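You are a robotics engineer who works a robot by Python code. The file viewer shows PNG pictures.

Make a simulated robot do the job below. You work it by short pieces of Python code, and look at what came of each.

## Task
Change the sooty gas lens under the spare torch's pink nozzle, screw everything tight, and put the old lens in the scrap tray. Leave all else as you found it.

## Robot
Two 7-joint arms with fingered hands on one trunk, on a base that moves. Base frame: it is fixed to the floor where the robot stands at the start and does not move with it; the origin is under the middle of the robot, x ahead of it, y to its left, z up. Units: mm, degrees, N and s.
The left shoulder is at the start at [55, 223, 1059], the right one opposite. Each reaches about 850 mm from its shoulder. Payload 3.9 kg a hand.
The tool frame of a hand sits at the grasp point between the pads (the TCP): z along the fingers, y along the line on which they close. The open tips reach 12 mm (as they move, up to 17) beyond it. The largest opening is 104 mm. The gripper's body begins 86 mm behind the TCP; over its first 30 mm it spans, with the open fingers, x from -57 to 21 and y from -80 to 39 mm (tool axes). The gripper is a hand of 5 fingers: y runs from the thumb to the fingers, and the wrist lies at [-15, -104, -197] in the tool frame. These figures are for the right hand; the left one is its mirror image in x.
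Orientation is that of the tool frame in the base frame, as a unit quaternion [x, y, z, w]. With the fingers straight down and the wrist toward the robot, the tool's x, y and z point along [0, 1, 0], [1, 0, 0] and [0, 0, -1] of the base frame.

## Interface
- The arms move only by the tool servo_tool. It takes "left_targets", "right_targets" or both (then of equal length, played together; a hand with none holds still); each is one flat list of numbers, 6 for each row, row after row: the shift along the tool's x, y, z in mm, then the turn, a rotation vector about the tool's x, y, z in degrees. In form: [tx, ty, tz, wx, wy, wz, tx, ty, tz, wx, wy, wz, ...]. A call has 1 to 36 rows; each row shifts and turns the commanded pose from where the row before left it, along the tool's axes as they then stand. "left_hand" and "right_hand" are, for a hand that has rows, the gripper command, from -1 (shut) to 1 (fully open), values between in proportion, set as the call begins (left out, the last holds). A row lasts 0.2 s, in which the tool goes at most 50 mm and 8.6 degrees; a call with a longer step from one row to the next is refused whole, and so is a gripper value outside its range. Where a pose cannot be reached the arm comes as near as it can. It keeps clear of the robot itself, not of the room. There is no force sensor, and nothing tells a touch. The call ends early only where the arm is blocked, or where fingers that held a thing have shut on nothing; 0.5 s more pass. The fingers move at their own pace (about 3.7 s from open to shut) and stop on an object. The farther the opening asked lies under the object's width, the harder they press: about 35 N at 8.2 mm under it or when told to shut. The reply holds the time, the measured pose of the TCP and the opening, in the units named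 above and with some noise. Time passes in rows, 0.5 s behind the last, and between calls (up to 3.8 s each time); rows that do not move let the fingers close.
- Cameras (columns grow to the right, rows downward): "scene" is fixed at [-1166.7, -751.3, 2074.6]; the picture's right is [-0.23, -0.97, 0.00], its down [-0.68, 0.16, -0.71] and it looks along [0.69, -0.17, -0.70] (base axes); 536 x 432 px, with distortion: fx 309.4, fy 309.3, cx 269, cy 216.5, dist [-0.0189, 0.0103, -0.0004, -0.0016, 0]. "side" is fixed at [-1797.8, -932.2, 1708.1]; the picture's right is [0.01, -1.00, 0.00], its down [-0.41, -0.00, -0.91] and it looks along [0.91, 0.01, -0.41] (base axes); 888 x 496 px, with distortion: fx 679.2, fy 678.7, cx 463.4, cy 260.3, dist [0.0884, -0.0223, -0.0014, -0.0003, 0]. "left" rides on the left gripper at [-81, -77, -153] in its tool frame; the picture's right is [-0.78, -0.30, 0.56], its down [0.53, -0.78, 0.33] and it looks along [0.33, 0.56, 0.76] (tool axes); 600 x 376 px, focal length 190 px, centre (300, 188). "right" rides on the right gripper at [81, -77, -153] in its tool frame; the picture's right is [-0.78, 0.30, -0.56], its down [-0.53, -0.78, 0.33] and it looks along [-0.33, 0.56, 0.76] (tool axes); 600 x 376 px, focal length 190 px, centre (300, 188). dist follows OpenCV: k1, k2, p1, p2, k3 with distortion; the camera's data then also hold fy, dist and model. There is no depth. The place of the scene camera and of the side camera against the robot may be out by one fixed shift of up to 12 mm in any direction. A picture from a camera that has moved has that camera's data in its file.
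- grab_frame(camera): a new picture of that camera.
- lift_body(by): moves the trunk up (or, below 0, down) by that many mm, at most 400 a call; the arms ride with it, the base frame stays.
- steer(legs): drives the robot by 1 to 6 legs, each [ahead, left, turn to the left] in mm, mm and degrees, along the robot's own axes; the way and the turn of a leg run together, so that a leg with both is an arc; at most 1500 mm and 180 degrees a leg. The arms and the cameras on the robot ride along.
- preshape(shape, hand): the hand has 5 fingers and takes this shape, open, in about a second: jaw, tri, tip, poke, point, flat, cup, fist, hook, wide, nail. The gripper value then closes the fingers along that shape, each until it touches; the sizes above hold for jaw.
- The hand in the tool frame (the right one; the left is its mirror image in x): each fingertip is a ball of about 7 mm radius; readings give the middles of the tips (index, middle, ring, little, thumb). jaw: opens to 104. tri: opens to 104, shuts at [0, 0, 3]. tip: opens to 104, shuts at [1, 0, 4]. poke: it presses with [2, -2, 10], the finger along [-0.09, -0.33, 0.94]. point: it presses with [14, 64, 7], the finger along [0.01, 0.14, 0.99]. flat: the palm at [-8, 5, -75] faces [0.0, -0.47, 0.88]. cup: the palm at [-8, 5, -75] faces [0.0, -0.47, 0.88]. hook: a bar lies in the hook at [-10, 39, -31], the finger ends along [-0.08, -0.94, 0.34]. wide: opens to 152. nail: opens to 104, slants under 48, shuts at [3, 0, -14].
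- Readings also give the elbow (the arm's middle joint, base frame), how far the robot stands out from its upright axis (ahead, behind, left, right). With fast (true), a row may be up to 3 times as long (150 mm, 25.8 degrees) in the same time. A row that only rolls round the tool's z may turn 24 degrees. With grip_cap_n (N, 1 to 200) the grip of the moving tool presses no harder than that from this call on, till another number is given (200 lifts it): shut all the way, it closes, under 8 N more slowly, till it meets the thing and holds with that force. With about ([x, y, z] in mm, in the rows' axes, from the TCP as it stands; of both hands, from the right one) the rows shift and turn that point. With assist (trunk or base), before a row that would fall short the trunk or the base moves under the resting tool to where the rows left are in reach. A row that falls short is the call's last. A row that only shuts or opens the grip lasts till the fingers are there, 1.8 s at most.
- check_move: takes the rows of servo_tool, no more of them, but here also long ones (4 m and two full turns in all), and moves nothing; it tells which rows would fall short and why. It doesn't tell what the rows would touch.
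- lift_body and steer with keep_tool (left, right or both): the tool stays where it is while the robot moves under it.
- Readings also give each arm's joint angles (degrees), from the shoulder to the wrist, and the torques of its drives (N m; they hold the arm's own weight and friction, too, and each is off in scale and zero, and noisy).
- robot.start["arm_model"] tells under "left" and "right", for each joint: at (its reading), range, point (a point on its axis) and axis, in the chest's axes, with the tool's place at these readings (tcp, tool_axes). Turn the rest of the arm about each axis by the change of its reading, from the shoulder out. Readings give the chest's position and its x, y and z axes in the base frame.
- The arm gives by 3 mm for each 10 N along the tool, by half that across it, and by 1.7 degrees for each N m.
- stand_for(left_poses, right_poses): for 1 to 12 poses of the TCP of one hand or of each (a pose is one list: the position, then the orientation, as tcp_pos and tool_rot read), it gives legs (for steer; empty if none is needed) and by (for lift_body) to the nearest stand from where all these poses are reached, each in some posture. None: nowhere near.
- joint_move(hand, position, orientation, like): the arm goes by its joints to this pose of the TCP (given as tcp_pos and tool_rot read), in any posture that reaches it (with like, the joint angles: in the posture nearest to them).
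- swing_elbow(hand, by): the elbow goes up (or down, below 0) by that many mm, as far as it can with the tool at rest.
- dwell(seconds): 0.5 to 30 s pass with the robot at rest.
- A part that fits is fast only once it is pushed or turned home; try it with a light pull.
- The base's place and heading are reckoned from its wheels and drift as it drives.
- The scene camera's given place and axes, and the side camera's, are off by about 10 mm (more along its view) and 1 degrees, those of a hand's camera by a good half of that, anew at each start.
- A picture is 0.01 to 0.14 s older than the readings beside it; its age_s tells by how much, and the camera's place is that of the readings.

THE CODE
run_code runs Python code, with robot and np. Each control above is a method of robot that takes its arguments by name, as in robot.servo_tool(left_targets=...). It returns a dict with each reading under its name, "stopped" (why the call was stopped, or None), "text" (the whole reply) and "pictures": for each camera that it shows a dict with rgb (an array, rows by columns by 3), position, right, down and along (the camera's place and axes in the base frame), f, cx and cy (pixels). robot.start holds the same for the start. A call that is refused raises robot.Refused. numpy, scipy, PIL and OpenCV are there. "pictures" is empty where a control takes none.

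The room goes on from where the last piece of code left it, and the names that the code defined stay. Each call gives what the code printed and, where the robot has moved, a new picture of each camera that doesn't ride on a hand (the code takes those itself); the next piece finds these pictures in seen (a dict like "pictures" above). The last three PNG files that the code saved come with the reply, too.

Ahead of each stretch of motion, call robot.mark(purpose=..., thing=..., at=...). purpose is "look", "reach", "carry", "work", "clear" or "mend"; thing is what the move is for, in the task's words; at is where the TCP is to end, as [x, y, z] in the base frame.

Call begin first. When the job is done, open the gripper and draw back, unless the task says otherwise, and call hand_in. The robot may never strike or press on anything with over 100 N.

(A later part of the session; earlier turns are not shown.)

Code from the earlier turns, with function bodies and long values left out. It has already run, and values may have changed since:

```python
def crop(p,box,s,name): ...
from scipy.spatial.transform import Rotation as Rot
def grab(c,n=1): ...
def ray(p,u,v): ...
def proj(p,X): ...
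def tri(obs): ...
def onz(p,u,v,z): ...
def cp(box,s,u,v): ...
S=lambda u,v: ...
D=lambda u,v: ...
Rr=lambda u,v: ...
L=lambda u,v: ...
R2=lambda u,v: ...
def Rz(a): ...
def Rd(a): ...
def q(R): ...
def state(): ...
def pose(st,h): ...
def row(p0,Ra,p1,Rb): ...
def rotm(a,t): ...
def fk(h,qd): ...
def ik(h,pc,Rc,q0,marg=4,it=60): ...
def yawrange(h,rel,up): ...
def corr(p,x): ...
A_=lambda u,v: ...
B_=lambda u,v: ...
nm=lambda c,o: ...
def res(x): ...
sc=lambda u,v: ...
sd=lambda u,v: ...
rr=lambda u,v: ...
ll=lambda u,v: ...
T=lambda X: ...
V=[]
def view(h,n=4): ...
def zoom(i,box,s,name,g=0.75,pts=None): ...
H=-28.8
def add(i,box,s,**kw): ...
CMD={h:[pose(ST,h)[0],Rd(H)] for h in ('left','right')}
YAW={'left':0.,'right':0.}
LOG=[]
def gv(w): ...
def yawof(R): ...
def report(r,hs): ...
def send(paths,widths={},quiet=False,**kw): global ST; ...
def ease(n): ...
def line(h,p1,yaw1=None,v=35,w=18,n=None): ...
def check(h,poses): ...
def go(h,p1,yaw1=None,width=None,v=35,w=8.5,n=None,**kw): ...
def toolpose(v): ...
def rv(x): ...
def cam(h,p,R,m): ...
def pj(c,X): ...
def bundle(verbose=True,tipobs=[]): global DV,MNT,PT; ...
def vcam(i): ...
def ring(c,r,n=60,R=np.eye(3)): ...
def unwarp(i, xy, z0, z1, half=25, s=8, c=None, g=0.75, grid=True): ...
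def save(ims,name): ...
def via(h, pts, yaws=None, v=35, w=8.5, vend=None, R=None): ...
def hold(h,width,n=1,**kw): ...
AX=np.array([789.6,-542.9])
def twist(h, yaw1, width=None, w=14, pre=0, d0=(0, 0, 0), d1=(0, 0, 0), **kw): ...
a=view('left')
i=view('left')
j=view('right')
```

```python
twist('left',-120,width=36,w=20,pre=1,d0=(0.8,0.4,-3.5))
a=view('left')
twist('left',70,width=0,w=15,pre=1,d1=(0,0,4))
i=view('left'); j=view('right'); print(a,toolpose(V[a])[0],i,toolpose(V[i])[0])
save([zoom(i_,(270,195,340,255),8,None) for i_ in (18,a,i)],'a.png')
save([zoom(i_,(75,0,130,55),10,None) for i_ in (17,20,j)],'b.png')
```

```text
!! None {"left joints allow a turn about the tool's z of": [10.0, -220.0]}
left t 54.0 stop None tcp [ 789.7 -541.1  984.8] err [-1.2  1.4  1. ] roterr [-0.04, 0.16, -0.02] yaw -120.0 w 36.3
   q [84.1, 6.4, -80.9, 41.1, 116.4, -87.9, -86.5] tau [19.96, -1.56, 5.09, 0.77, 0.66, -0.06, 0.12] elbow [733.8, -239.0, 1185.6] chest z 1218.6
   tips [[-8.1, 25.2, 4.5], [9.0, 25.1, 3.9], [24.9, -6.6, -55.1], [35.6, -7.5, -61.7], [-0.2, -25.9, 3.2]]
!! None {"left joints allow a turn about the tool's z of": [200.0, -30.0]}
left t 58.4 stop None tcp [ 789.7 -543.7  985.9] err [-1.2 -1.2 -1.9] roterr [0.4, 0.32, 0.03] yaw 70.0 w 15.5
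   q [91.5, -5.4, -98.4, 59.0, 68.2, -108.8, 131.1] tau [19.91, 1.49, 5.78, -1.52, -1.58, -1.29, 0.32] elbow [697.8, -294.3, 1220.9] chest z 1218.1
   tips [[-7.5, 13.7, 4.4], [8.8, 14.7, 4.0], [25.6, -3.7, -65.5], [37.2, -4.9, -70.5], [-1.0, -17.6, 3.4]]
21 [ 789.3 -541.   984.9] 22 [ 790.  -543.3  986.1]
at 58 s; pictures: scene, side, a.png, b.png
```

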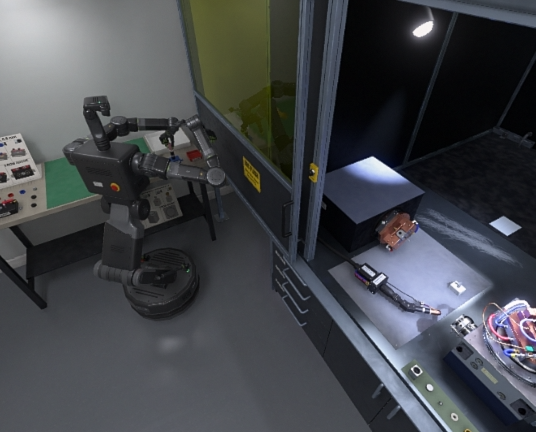

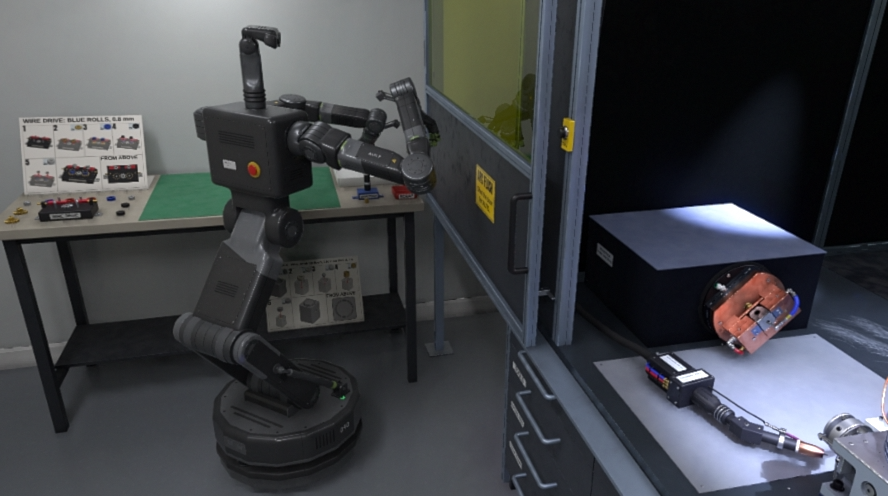

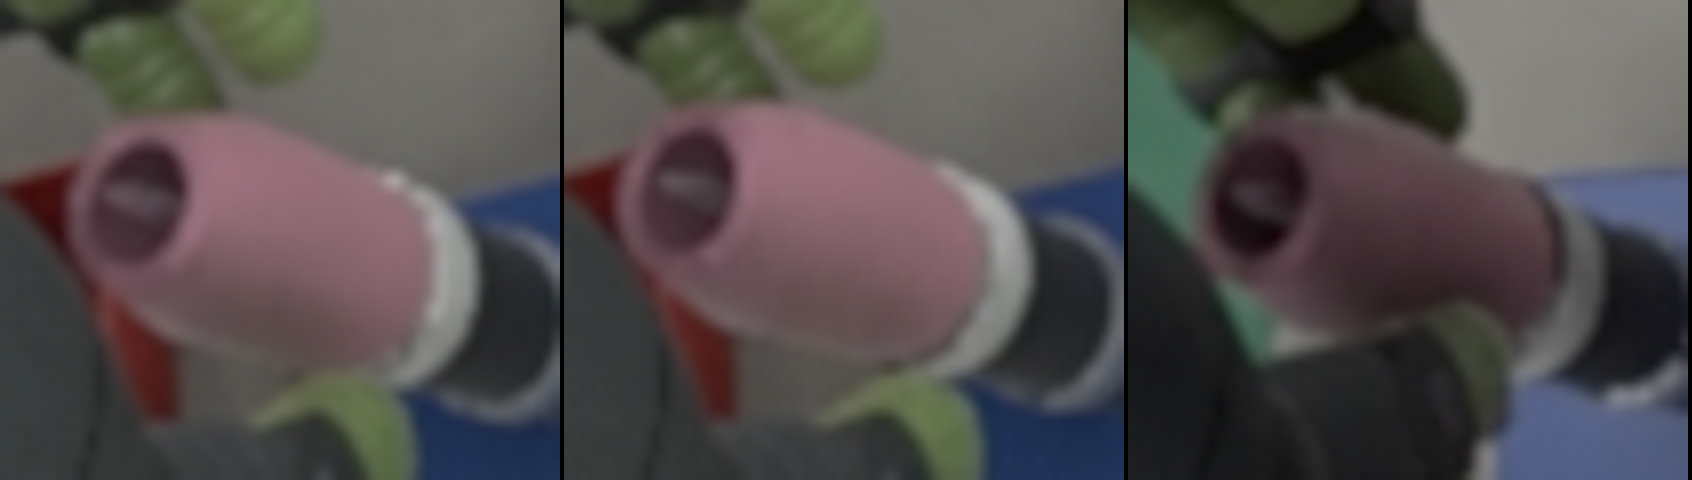

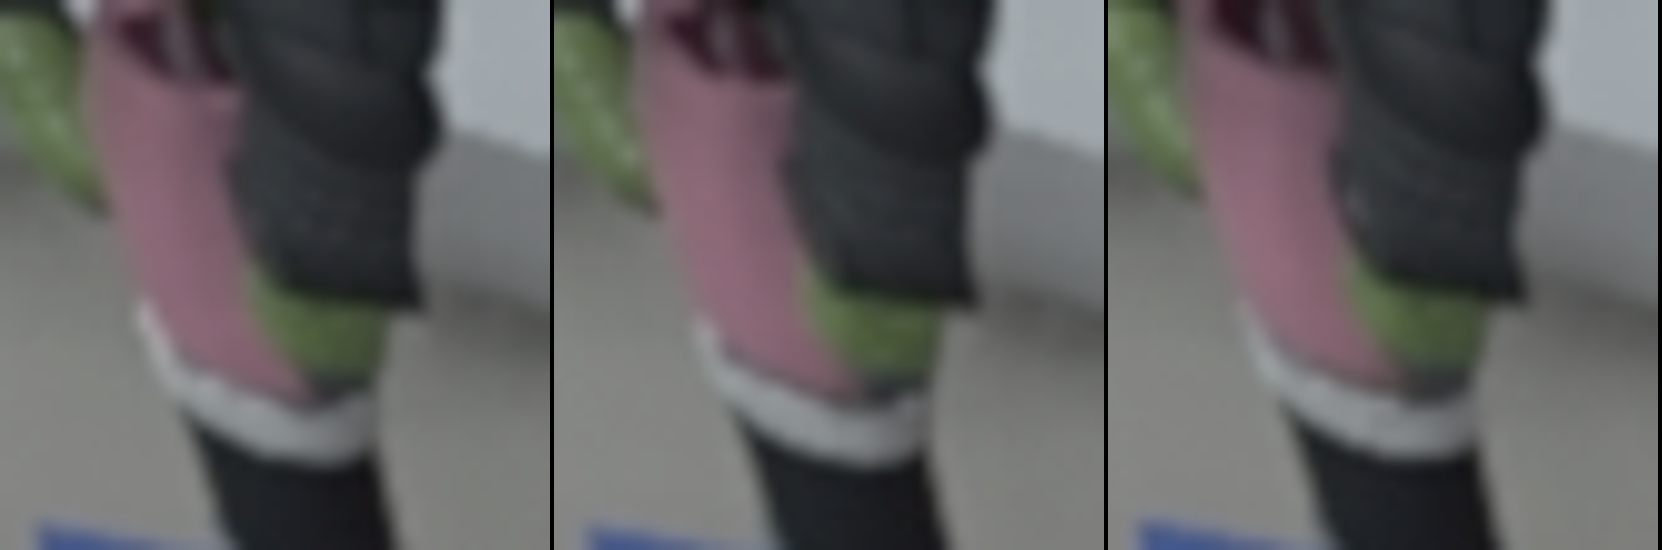

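```python
twist('left',-120,width=36,w=20,pre=1,d0=(0,-0.3,-3.3))
a=view('left')
twist('left',70,width=0,w=15,pre=1,d1=(0,0,4))
i=view('left'); j=view('right'); print(a,toolpose(V[a])[0],i,toolpose(V[i])[0])
save([zoom(i_,(270,195,340,255),8,None) for i_ in (a-3,a,i)],'a.png')
save([zoom(i_,(75,0,130,55),10,None) for i_ in (j-6,j-3,j)],'b.png')
```

```text
!! None {"left joints allow a turn about the tool's z of": [10.0, -220.0]}
left t 62.4 stop None tcp [ 790.2 -543.2  985.7] err [-0.7 -0.4  1.2] roterr [-0.26, 0.01, -0.18] yaw -120.2 w 37.2
   q [84.5, 6.3, -81.5, 40.7, 117.2, -87.9, -87.0] tau [19.62, -1.04, 5.43, 1.17, 0.63, 0.17, 0.14] elbow [733.7, -239.5, 1186.6] chest z 1217.9
   tips [[-8.2, 25.9, 4.1], [9.0, 24.8, 3.7], [25.4, -6.9, -55.8], [36.7, -7.8, -61.9], [0.1, -27.2, 3.2]]
!! None {"left joints allow a turn about the tool's z of": [200.0, -30.0]}
left t 67.0 stop None tcp [ 789.1 -541.9  987.5] err [-1.8  0.9 -1. ] roterr [0.31, -0.14, -0.13] yaw 69.9 w 14.7
   q [91.8, -5.2, -98.3, 59.7, 68.0, -109.0, 131.5] tau [18.13, -0.64, 6.21, -1.25, -0.86, -0.22, 0.25] elbow [697.6, -295.6, 1220.6] chest z 1217.4
   tips [[-9.7, 13.9, 4.1], [7.0, 14.0, 3.9], [25.6, -4.4, -66.3], [37.0, -5.7, -70.2], [-0.9, -18.2, 2.8]]
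24 [ 790.5 -542.5  985.6] 25 [ 789.3 -541.7  988. ]
at 67 s; pictures: scene, side, a.png, b.png
```

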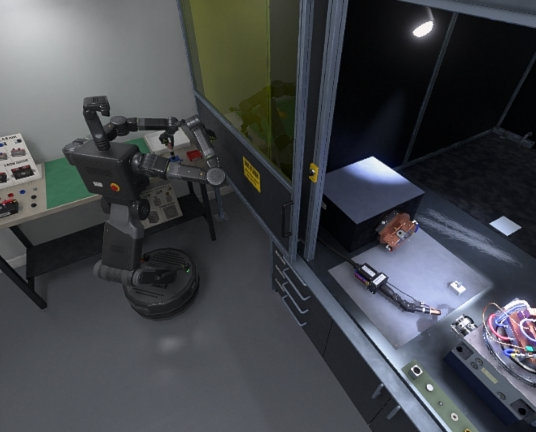

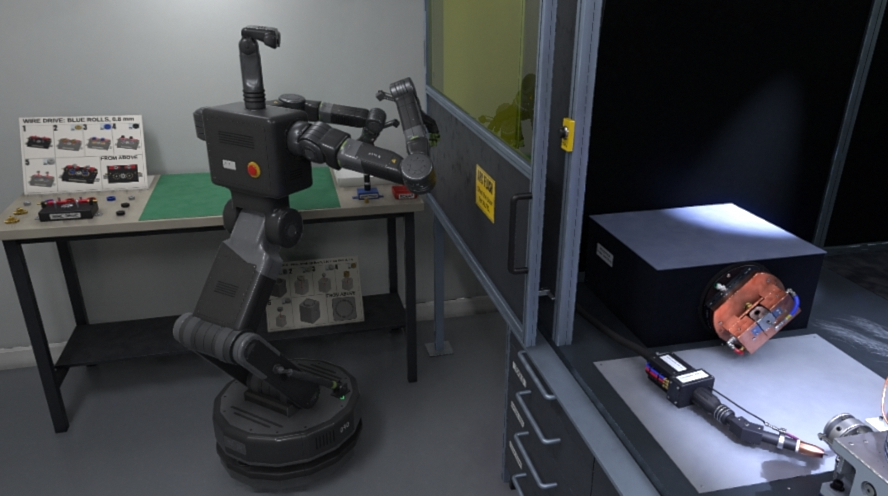

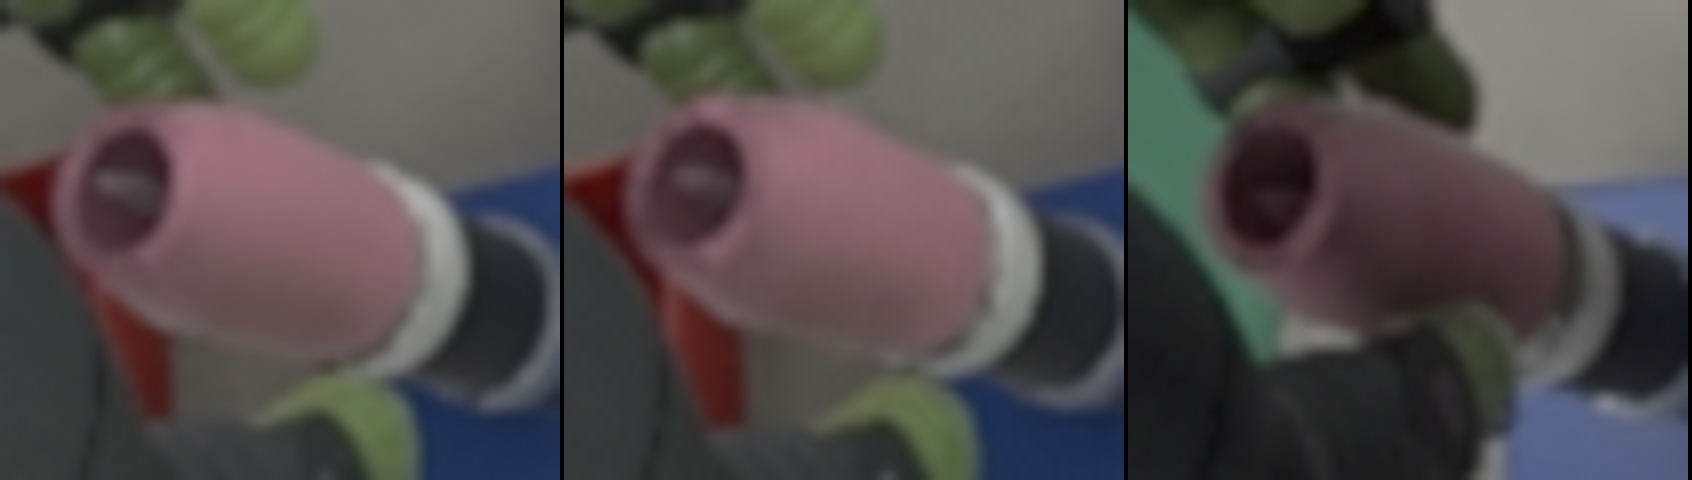

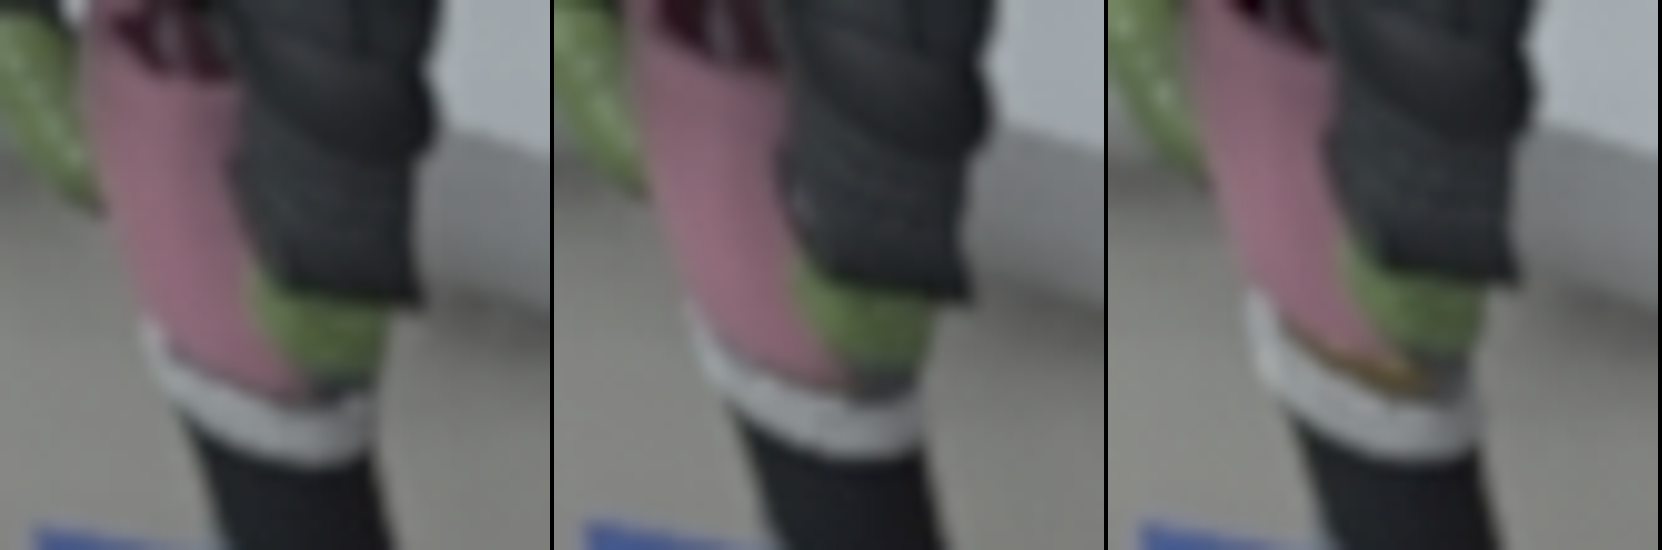

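```python
robot.mark(purpose='carry',thing='pink nozzle',at=[789.6,-542.9,1055])
go('left',CMD['left'][0]+[0,-0.4,9],n=4)
i=view('left'); j=view('right'); print(i,toolpose(V[i])[0])
save([zoom(i_,(270,195,350,265),10,None) for i_ in (25,i)],'a.png')
save([zoom(i_,(75,0,130,55),14,None) for i_ in (26,j)],'b.png')
check('left',[([*AX,1060],20),([800,-380,1060],-20),([800,-380,960],-20)])
```

```text
!! None {"left joints allow a turn about the tool's z of": [200.0, -30.0]}
left t 68.1 stop None tcp [ 788.9 -542.1  997.1] err [-2.   1.1 -0.4] roterr [0.26, 0.01, -0.23] yaw 69.8 w 14.7
   q [92.6, -5.2, -97.7, 59.7, 68.3, -109.7, 130.8] tau [19.74, 0.57, 5.77, -1.23, -1.0, -0.2, 0.19] elbow [697.4, -297.3, 1222.8] chest z 1217.4
   tips [[-9.7, 13.9, 4.1], [7.0, 14.0, 3.9], [25.6, -4.4, -66.3], [37.0, -5.7, -70.2], [-2.3, -18.1, 2.8]]
27 [ 789.7 -541.7  997.7]
every row is in reach
left fingertips at the last pose, as now bent (base frame): [[801.0, -397.0, 957.0], [814.0, -386.0, 957.0], [816.0, -361.0, 1027.0], [823.0, -351.0, 1031.0], [786.0, -368.0, 958.0]]
at 68 s; pictures: scene, side, a.png, b.png
```

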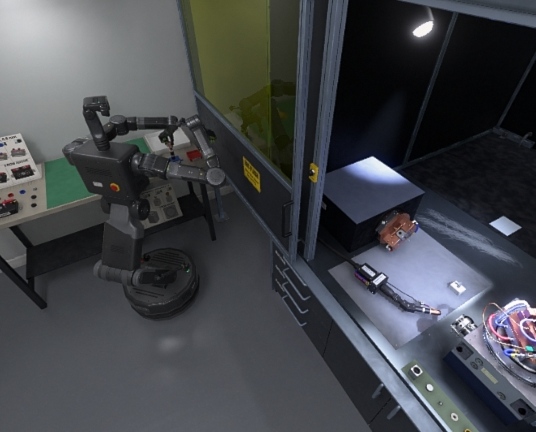

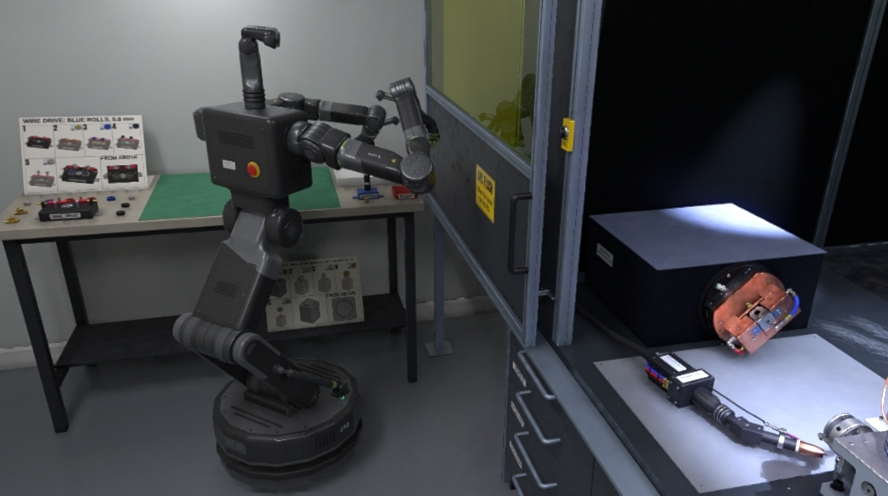

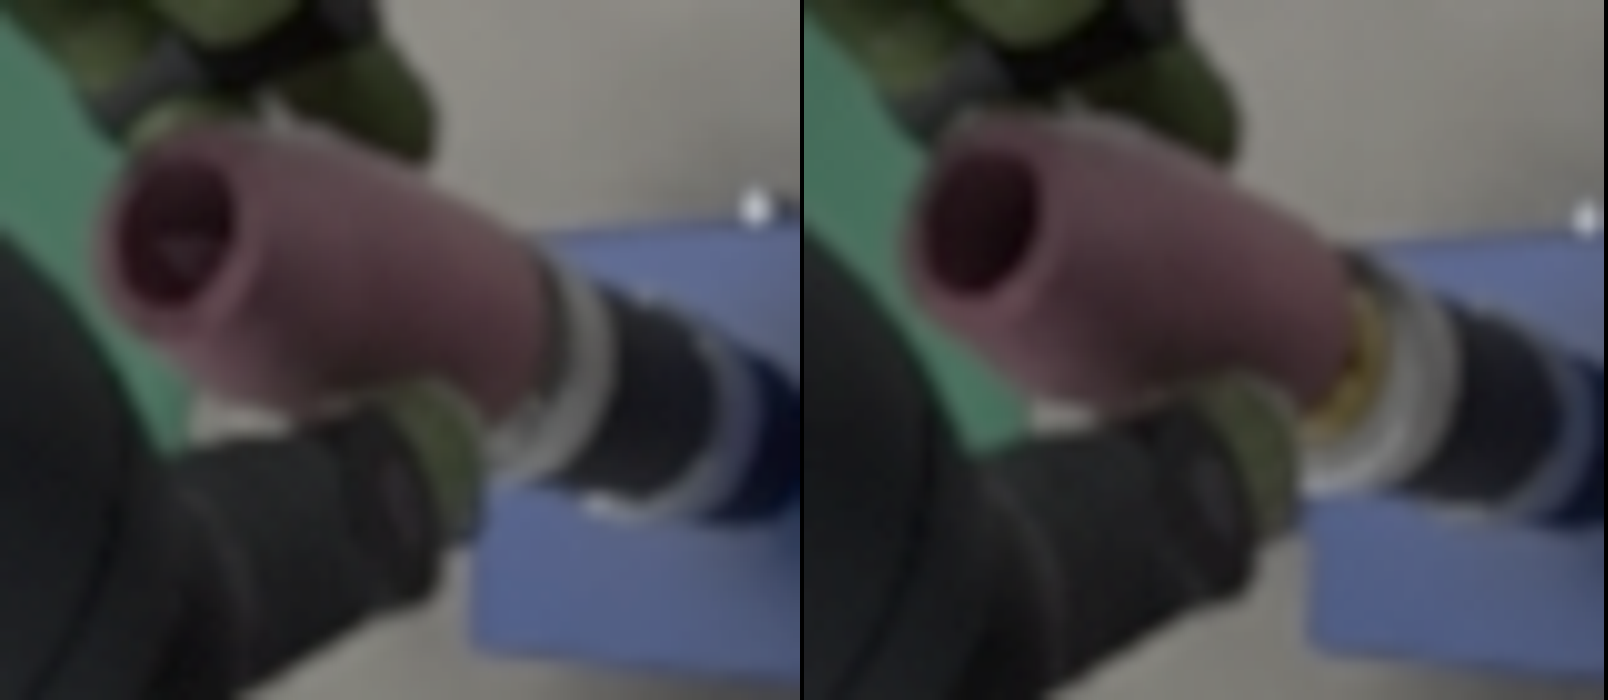

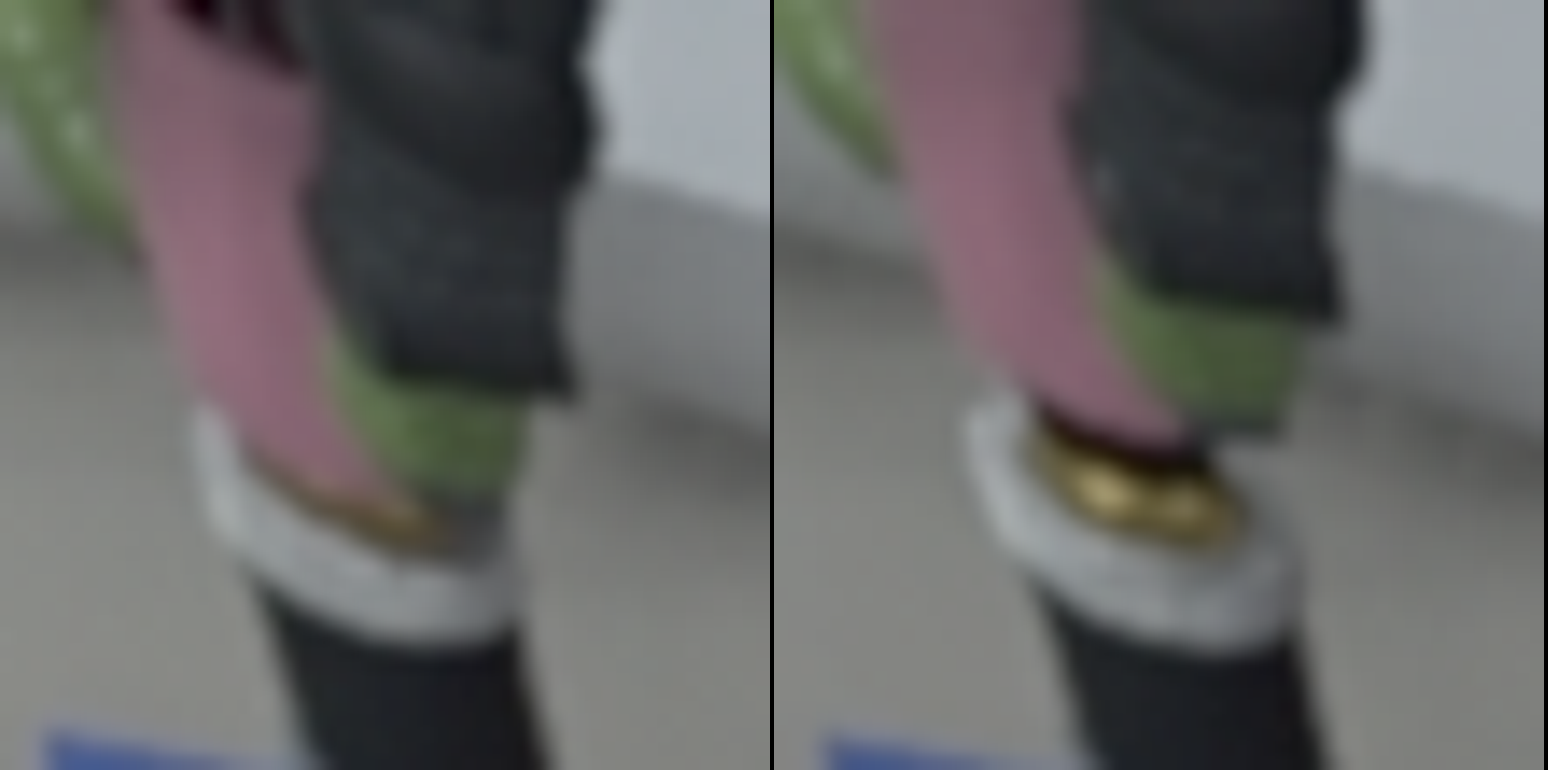

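```python
LREF=CMD['left'][0].copy(); print(LREF)
p=CMD['left'][0]
go('left',[p[0],p[1],1052],55,v=12)
i=view('left'); print(i,toolpose(V[i])[0])
zoom(i,(260,180,400,300),8,'a.png')
robot.mark(purpose='carry',thing='pink nozzle',at=[790,-330,950])
send({'left':via('left',[[785,-480,1062],[787,-380,1025],[790,-330,950]],[20,-25,-60],v=35)}); YAW['left']=-60
i=view('left',8); j=view('right',8)
zoom(i,(0,0,600,376),2,'b.png')
save([unwarp(i,AX,930,1030),unwarp(j,AX,930,1030)],'c.png')
```

```text
[ 790.9 -543.2  997.5]
!! None {"left joints allow a turn about the tool's z of": [190.0, -50.0]}
left t 70.0 stop None tcp [ 790.4 -544.  1051.5] err [-0.5 -0.8 -0.5] roterr [0.16, 0.04, -0.37] yaw 54.6 w 14.8
   q [100.9, -0.5, -99.2, 69.7, 71.4, -105.2, 120.5] tau [17.07, -0.14, 6.92, -1.51, -0.67, -0.4, 0.2] elbow [711.9, -271.2, 1272.6] chest z 1218.3
   tips [[-9.7, 13.9, 4.1], [8.0, 12.5, 4.1], [25.6, -4.4, -66.3], [37.0, -5.7, -70.2], [-1.9, -16.9, 2.6]]
29 [ 790.1 -543.8 1051.4]
!! None {"left joints allow a turn about the tool's z of": [170.0, -160.0]}
left t 73.7 stop None tcp [ 790.6 -328.1  951. ] err [0.6 1.9 1. ] roterr [-0.0, 0.34, 0.18] yaw -59.8 w 14.1
   q [92.8, 60.8, -105.6, 110.2, 96.0, -40.5, -15.5] tau [11.59, -1.57, 7.66, 0.19, 0.1, 0.71, 0.13] elbow [727.8, 59.5, 1218.2] chest z 1218.5
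   tips [[-9.7, 13.9, 4.1], [8.9, 14.3, 4.8], [25.6, -4.4, -66.3], [37.0, -5.7, -70.2], [-0.3, -15.6, 2.9]]
at 74 s; pictures: scene, side, a.png, b.png, c.png
```

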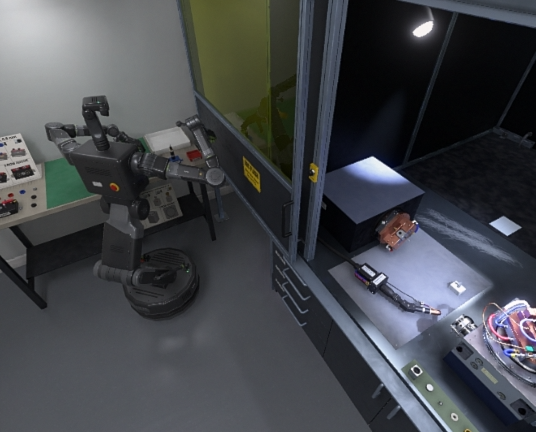

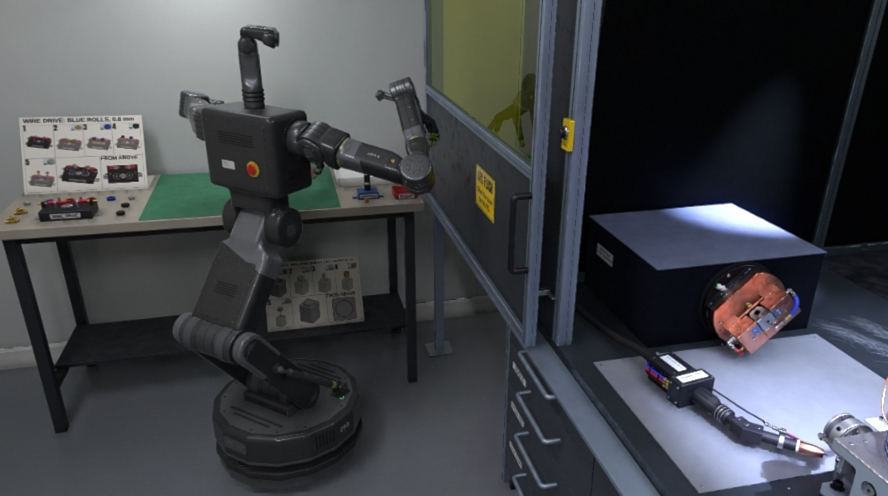

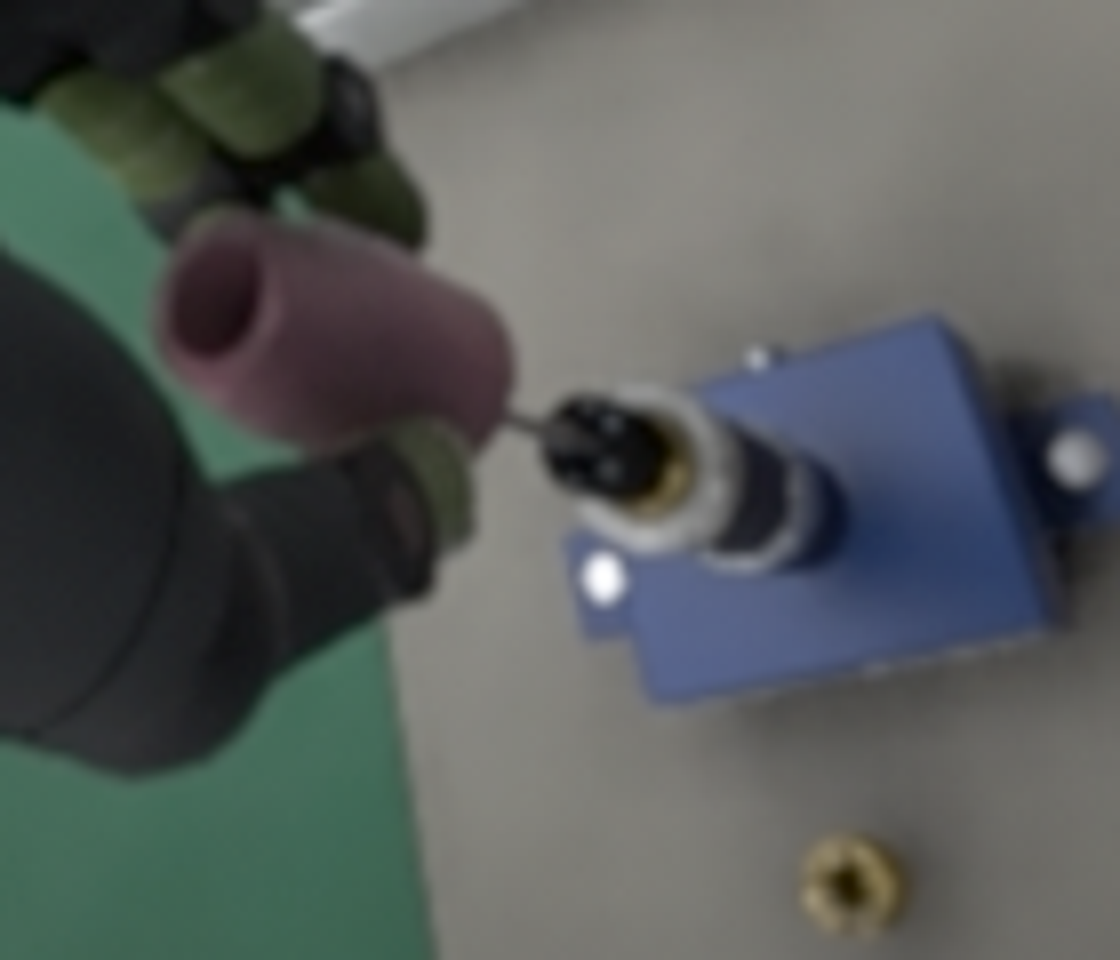

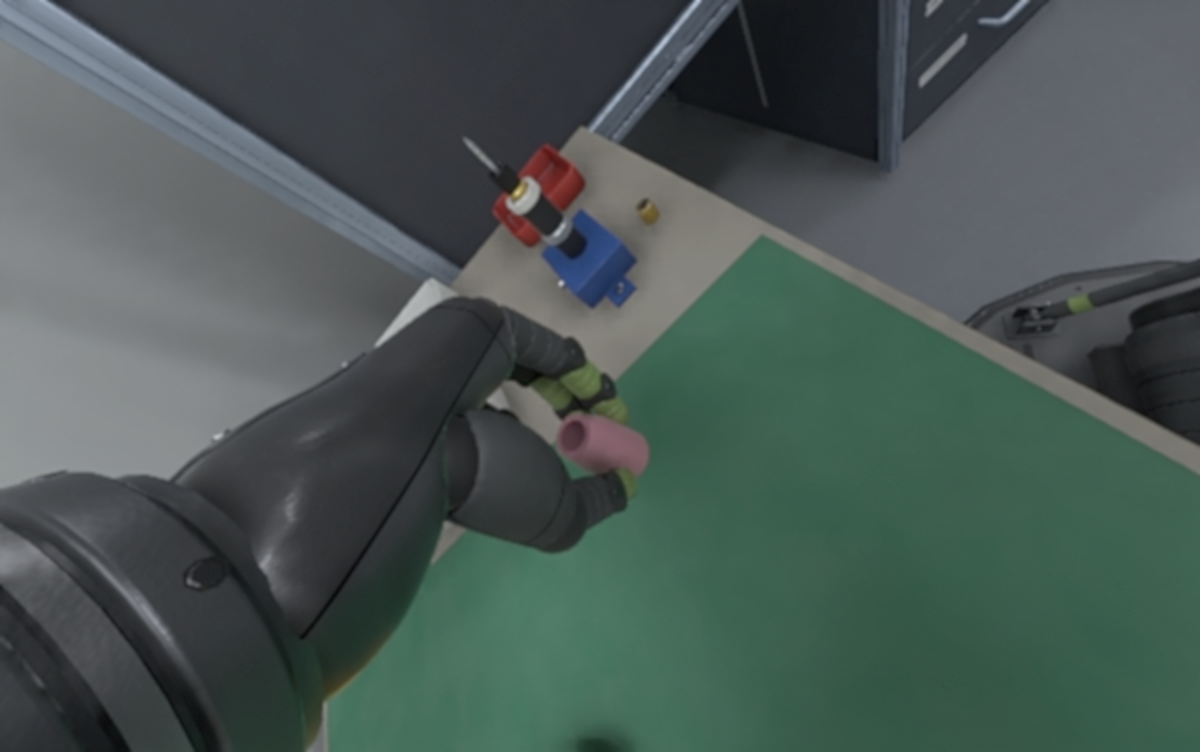

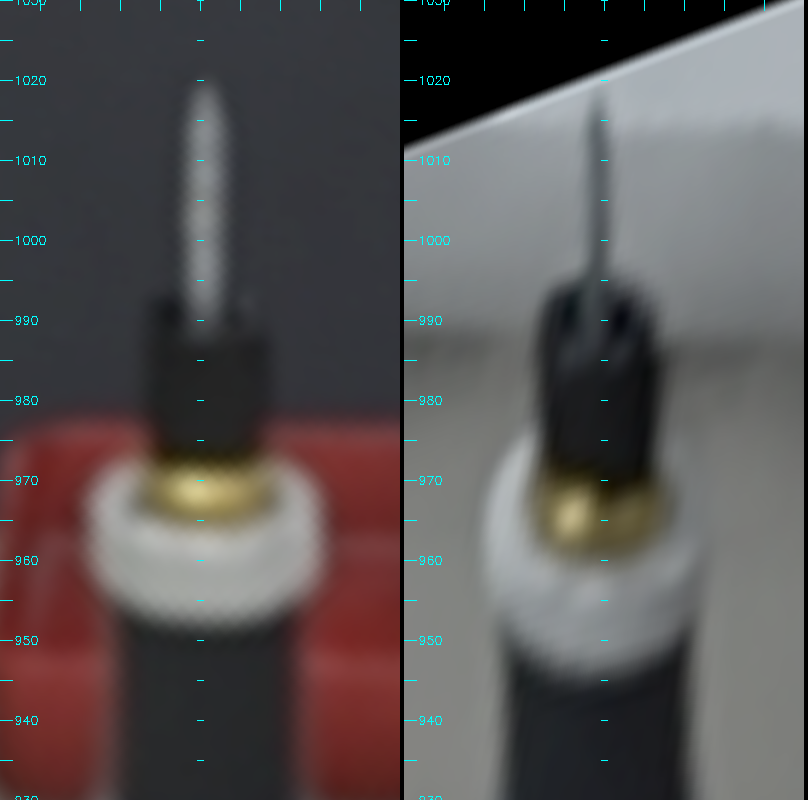

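```python
print(CMD['right'][0],np.mean([l[1]['right_tcp_pos'] for l in LOG],0),np.std([l[1]['right_tcp_pos'] for l in LOG],0))
Rm=Rot.from_quat([l[1]['right_tool_rot'] for l in LOG]).mean().as_matrix(); print(Rot.from_matrix(Rm@Rd(H).T).as_rotvec(degrees=True).round(2).tolist())
CMD['right']=[np.mean([l[1]['right_tcp_pos'] for l in LOG],0),Rm]
check('right',[([690,-600,1090],-20),([*AX,1060],-70),([*AX,988],-70)]+[([*AX,988],a) for a in range(-50,171,20)])
```

```text
[ 436.4 -772.8 1155.4] [ 437.1 -772.5 1155.6] [0.6 0.8 0.4]
[0.12, 0.06, -0.02]
right hand would fall short: row 14, 15 (row 14: joint 4 at its end (1 is at the shoulder); short by 2.0 mm and 13.0 degrees; no clear posture reaches the last pose from here; it does with the base 100.0 mm ahead and 0.0 to the left; it does with the tool turned by [-19.0, -23.0, 0.0] degrees about the base axes; with assist the robot looks for a place from which the rows are in reach)
right fingertips at the last pose, as now bent (base frame): [[741.0, -510.0, 987.0], [751.0, -496.0, 986.0], [762.0, -483.0, 990.0], [772.0, -472.0, 1009.0], [836.0, -578.0, 988.0]]
at 74 s; pictures: scene, side
```

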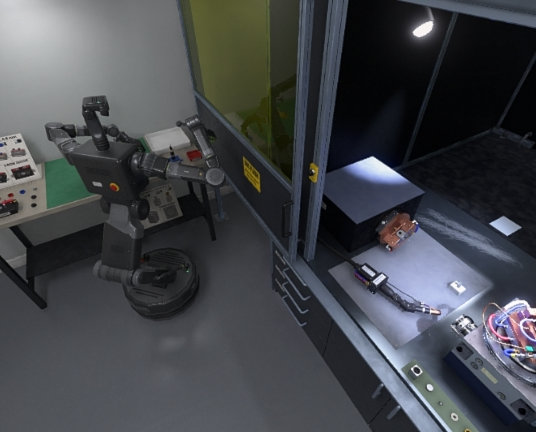

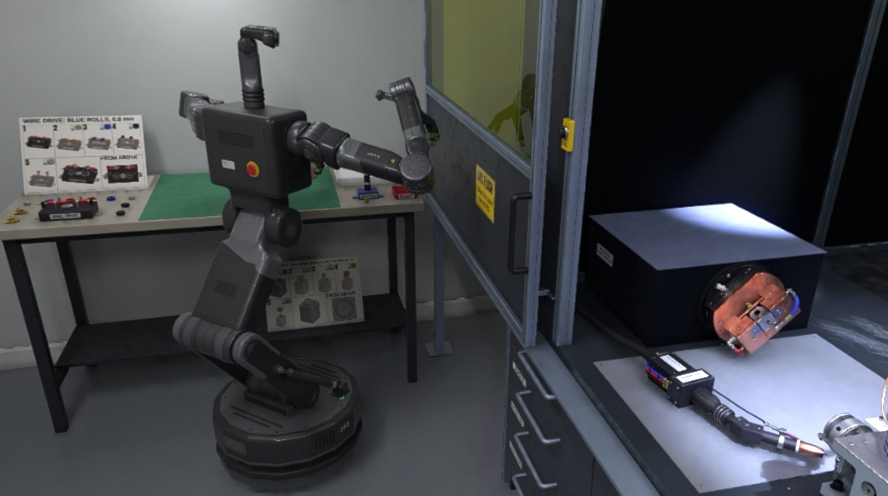

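```python
robot.mark(purpose='reach',thing='sooty gas lens',at=[789.6,-542.9,1045])
ST=robot.preshape(shape='tri',hand='right')
send({'right':via('right',[[755,-565,1080],[*AX,1045]],[-55,-65],v=[42,25])},{'right':28}); YAW['right']=-65
i=view('right'); j=view('left'); print(i,j,toolpose(V[i])[0])
pts=np.vstack([ring([*AX,991],7.5),[[*AX,1020]]]+[PT[k][None] for k in PT if k!='ntop'])
zoom(i,(160,170,330,320),7,'a.png',pts=pj(vcam(i),pts)); zoom(j,(150,0,400,170),5,'b.png',pts=pj(vcam(j),pts));
```

```text
!! None {"right joints allow a turn about the tool's z of": [40.0, -200.0]}
right t 78.6 stop None tcp [ 789.1 -541.4 1047.4] err [-0.5  1.5  2.4] roterr [-0.11, 0.0, 0.13] yaw -64.9 w 29.0
   q [99.1, -4.1, -98.0, 62.9, 72.3, -109.8, 126.7] tau [17.77, 1.79, 5.24, -0.55, -0.6, -0.6, 0.11] elbow [527.1, -606.6, 1262.7] chest z 1219.2
   tips [[9.3, 20.8, 4.5], [-9.0, 20.8, 4.2], [-24.5, -6.9, -54.5], [-37.0, -8.4, -61.5], [0.6, -21.8, 2.7]]
32 33 [ 789.5 -541.3 1047.1]
at 79 s; pictures: scene, side, a.png, b.png
```

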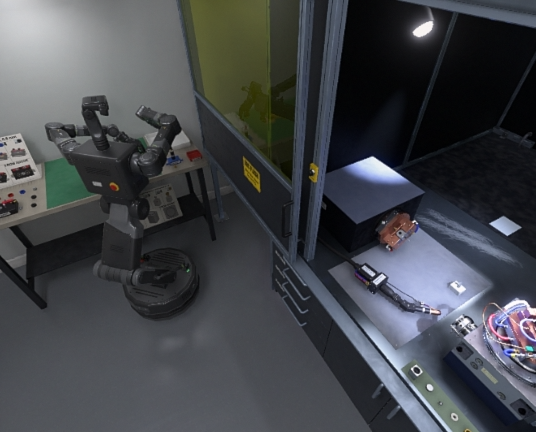

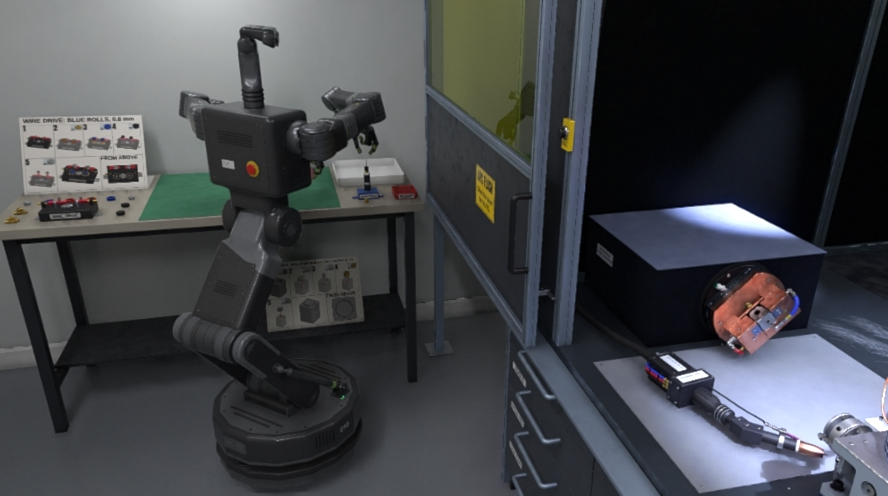

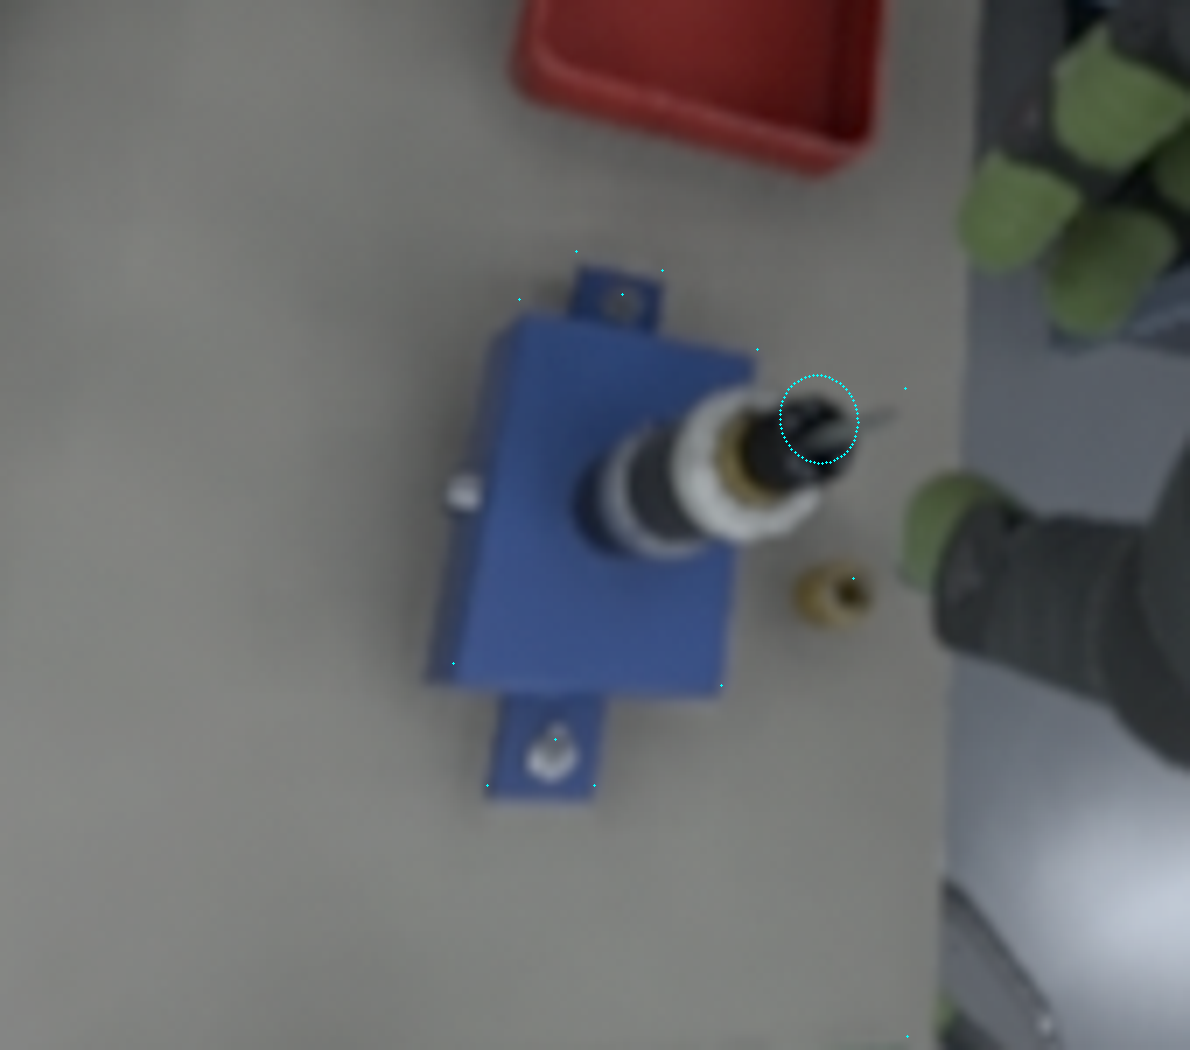

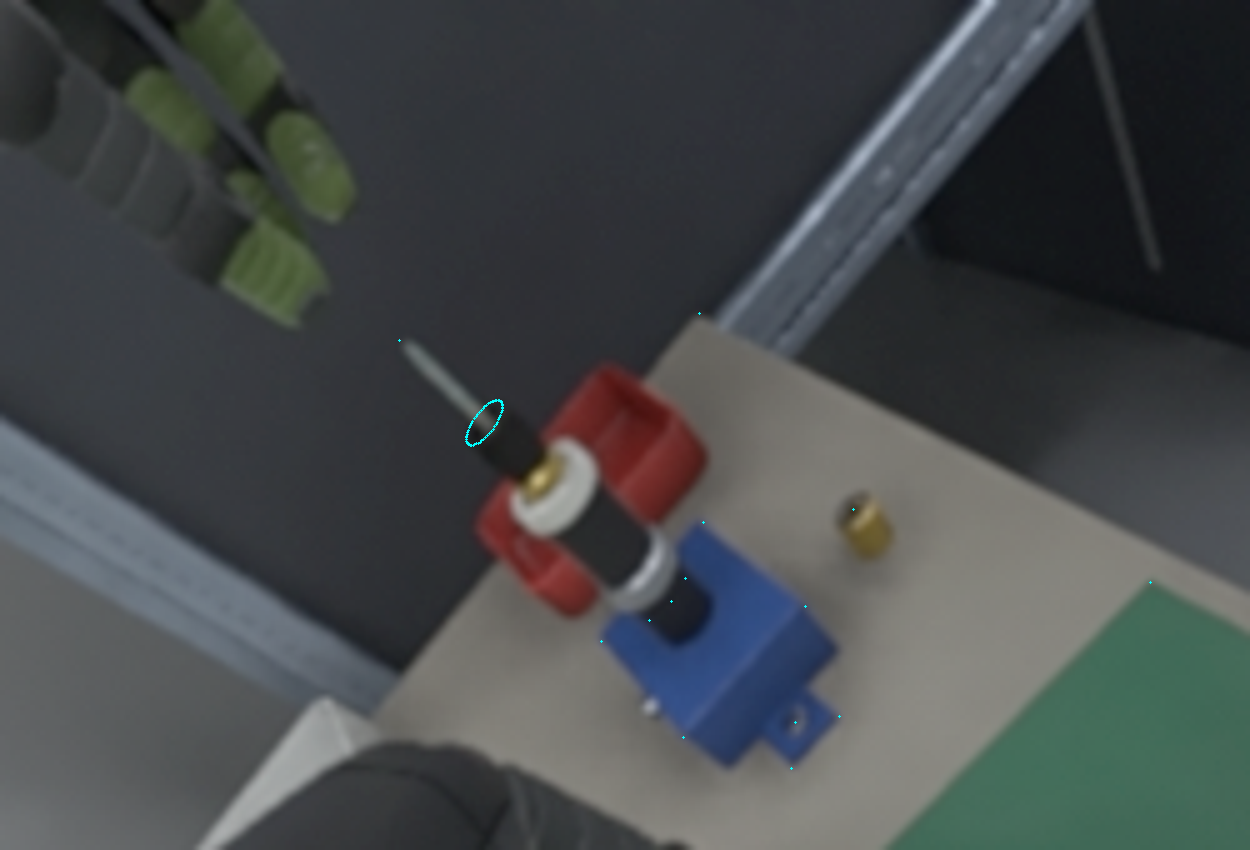

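```python
add(32,(160,170),7,scrL=(552,755),scrR=(621,303),eLB=(483,802),eLF=(596,802),eRB=(578,264),eRF=(666,282),bBL=(455,686),bBR=(525,313),bFR=(758,357),bFL=(722,699),lens=(851,595),etip=(900,410))
add(33,(150,0),5,scrL=(796,722),eLB=(793,766),eLF=(838,716),bBR=(601,641),bFR=(704,522),bFL=(805,605),bBL=(685,736),mat=(1152,581),tab=(697,315),lens=(854,508),etip=(401,340))
add(29,(260,180),8,scrL=(604,577),scrR=(1076,459),eLB=(561,536),eLF=(586,642),bBR=(932,313),bFL=(652,706),bFR=(1030,634),lens=(848,883))
bundle()
print(toolpose(V[32])[0]+DV[32][:3])
```

```text
cost 54.15367966804993 n 296 max 3.079580609646574
left [1.25, 3.55, -2.23, -0.18, 0.45, -0.59] [0.81, 0.82, 3.32, 0.14, 0.12, 0.15]
right [0.56, 2.97, 2.47, 0.34, 0.29, -0.07] [1.45, 1.43, 3.33, 0.21, 0.18, 0.14]
0 [-0.4, 0.09, -0.46, 0.01, 0.04, 0.03]
1 [-0.23, -0.06, -0.05, -0.01, 0.02, -0.0]
2 [-0.35, 0.45, -0.34, 0.01, 0.01, -0.02]
3 [-0.16, 0.14, -0.01, -0.01, 0.01, 0.05]
5 [0.27, -0.19, -0.08, 0.01, -0.01, 0.03]
7 [0.17, -0.25, 0.14, -0.0, 0.01, 0.02]
8 [0.26, 0.08, 0.12, 0.02, 0.01, -0.05]
29 [0.26, 0.36, 0.53, 0.02, -0.0, -0.01]
32 [0.16, -0.26, -0.01, -0.0, -0.02, 0.0]
33 [-0.04, -0.3, 0.16, -0.02, 0.02, -0.04]
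bBL [ 807.9 -498.   892.5] [0.4 0.4 3.4]
bBR [ 828.2 -573.1  892.5] [0.4 0.4 3.4]
bFL [ 750.2 -512.3  892.5] [0.4 0.4 3.4]
bFR [ 769.9 -587.6  892.5] [0.4 0.5 3.4]
eLB [ 784.7 -480.1  867.2] [0.4 0.4 3.5]
eLF [ 761.5 -486.6  867.2] [0.4 0.4 3.5]
eRB [ 816.6 -599.6  867.2] [0.5 0.4 3.5]
eRF [ 794.1 -605.5  867.2] [0.5 0.4 3.5]
etip [ 789.8 -542.9 1020.1] [0.6 0.9 3.4]
lens [ 721.5 -547.8  883. ] [0.4 0.4 3.4]
mat [ 662.8 -456.9  865.6] [0.5 0.5 3.4]
ntop [ 789.3 -543.  1009.9] [0.5 0.5 3.4]
scrL [ 775.6 -492.5  871.2] [0.4 0.4 3.5]
scrR [ 802.6 -593.1  871.3] [0.4 0.4 3.5]
tab [ 735.5 -767.   866.1] [0.9 0.9 3.6]
[ 789.6 -541.6 1047.1]
at 79 s; pictures: none, as the robot has not moved
```

```python
AX=np.array([789.3,-543.0])
CMD['right'][0]=CMD['right'][0]+[0,1.0,1.5]
robot.mark(purpose='reach',thing='sooty gas lens',at=[789.3,-543,989])
go('right',[*AX,989],v=14)
i=view('right'); j=view('left'); print(i,j,toolpose(V[i])[0])
def tipsW(h):
    p,R=pose(ST,h); return p+np.array(ST[h+'_fingertips'])[[0,1,4]]@R.T
pts=np.vstack([ring([*AX,991],7.5)]+[PT[k][None] for k in PT if k!='ntop']+[tipsW('right')])
zoom(i,(200,170,340,290),8,'a.png',pts=pj(vcam(i),pts)); 
save([zoom(j,(200,40,290,120),9,None,pts=pj(vcam(j),pts)),unwarp(j,AX,940,1030)],'b.png')
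```

```text
!! None {"right joints allow a turn about the tool's z of": [40.0, -200.0]}
right t 80.2 stop None tcp [ 791.3 -542.   990.9] err [2.  1.  1.9] roterr [-0.11, 0.0, 0.13] yaw -64.9 w 29.0
   q [92.2, -4.1, -98.2, 62.7, 66.8, -107.4, 128.6] tau [17.88, 0.01, 5.21, -0.34, -0.72, -0.62, 0.06] elbow [529.8, -603.2, 1225.2] chest z 1218.7
   tips [[9.3, 20.8, 4.5], [-9.0, 20.8, 4.2], [-24.5, -6.9, -54.5], [-37.0, -8.4, -61.5], [0.6, -21.8, 2.7]]
34 35 [ 791.3 -542.3  990.3]
at 80 s; pictures: scene, side, a.png, b.png
```

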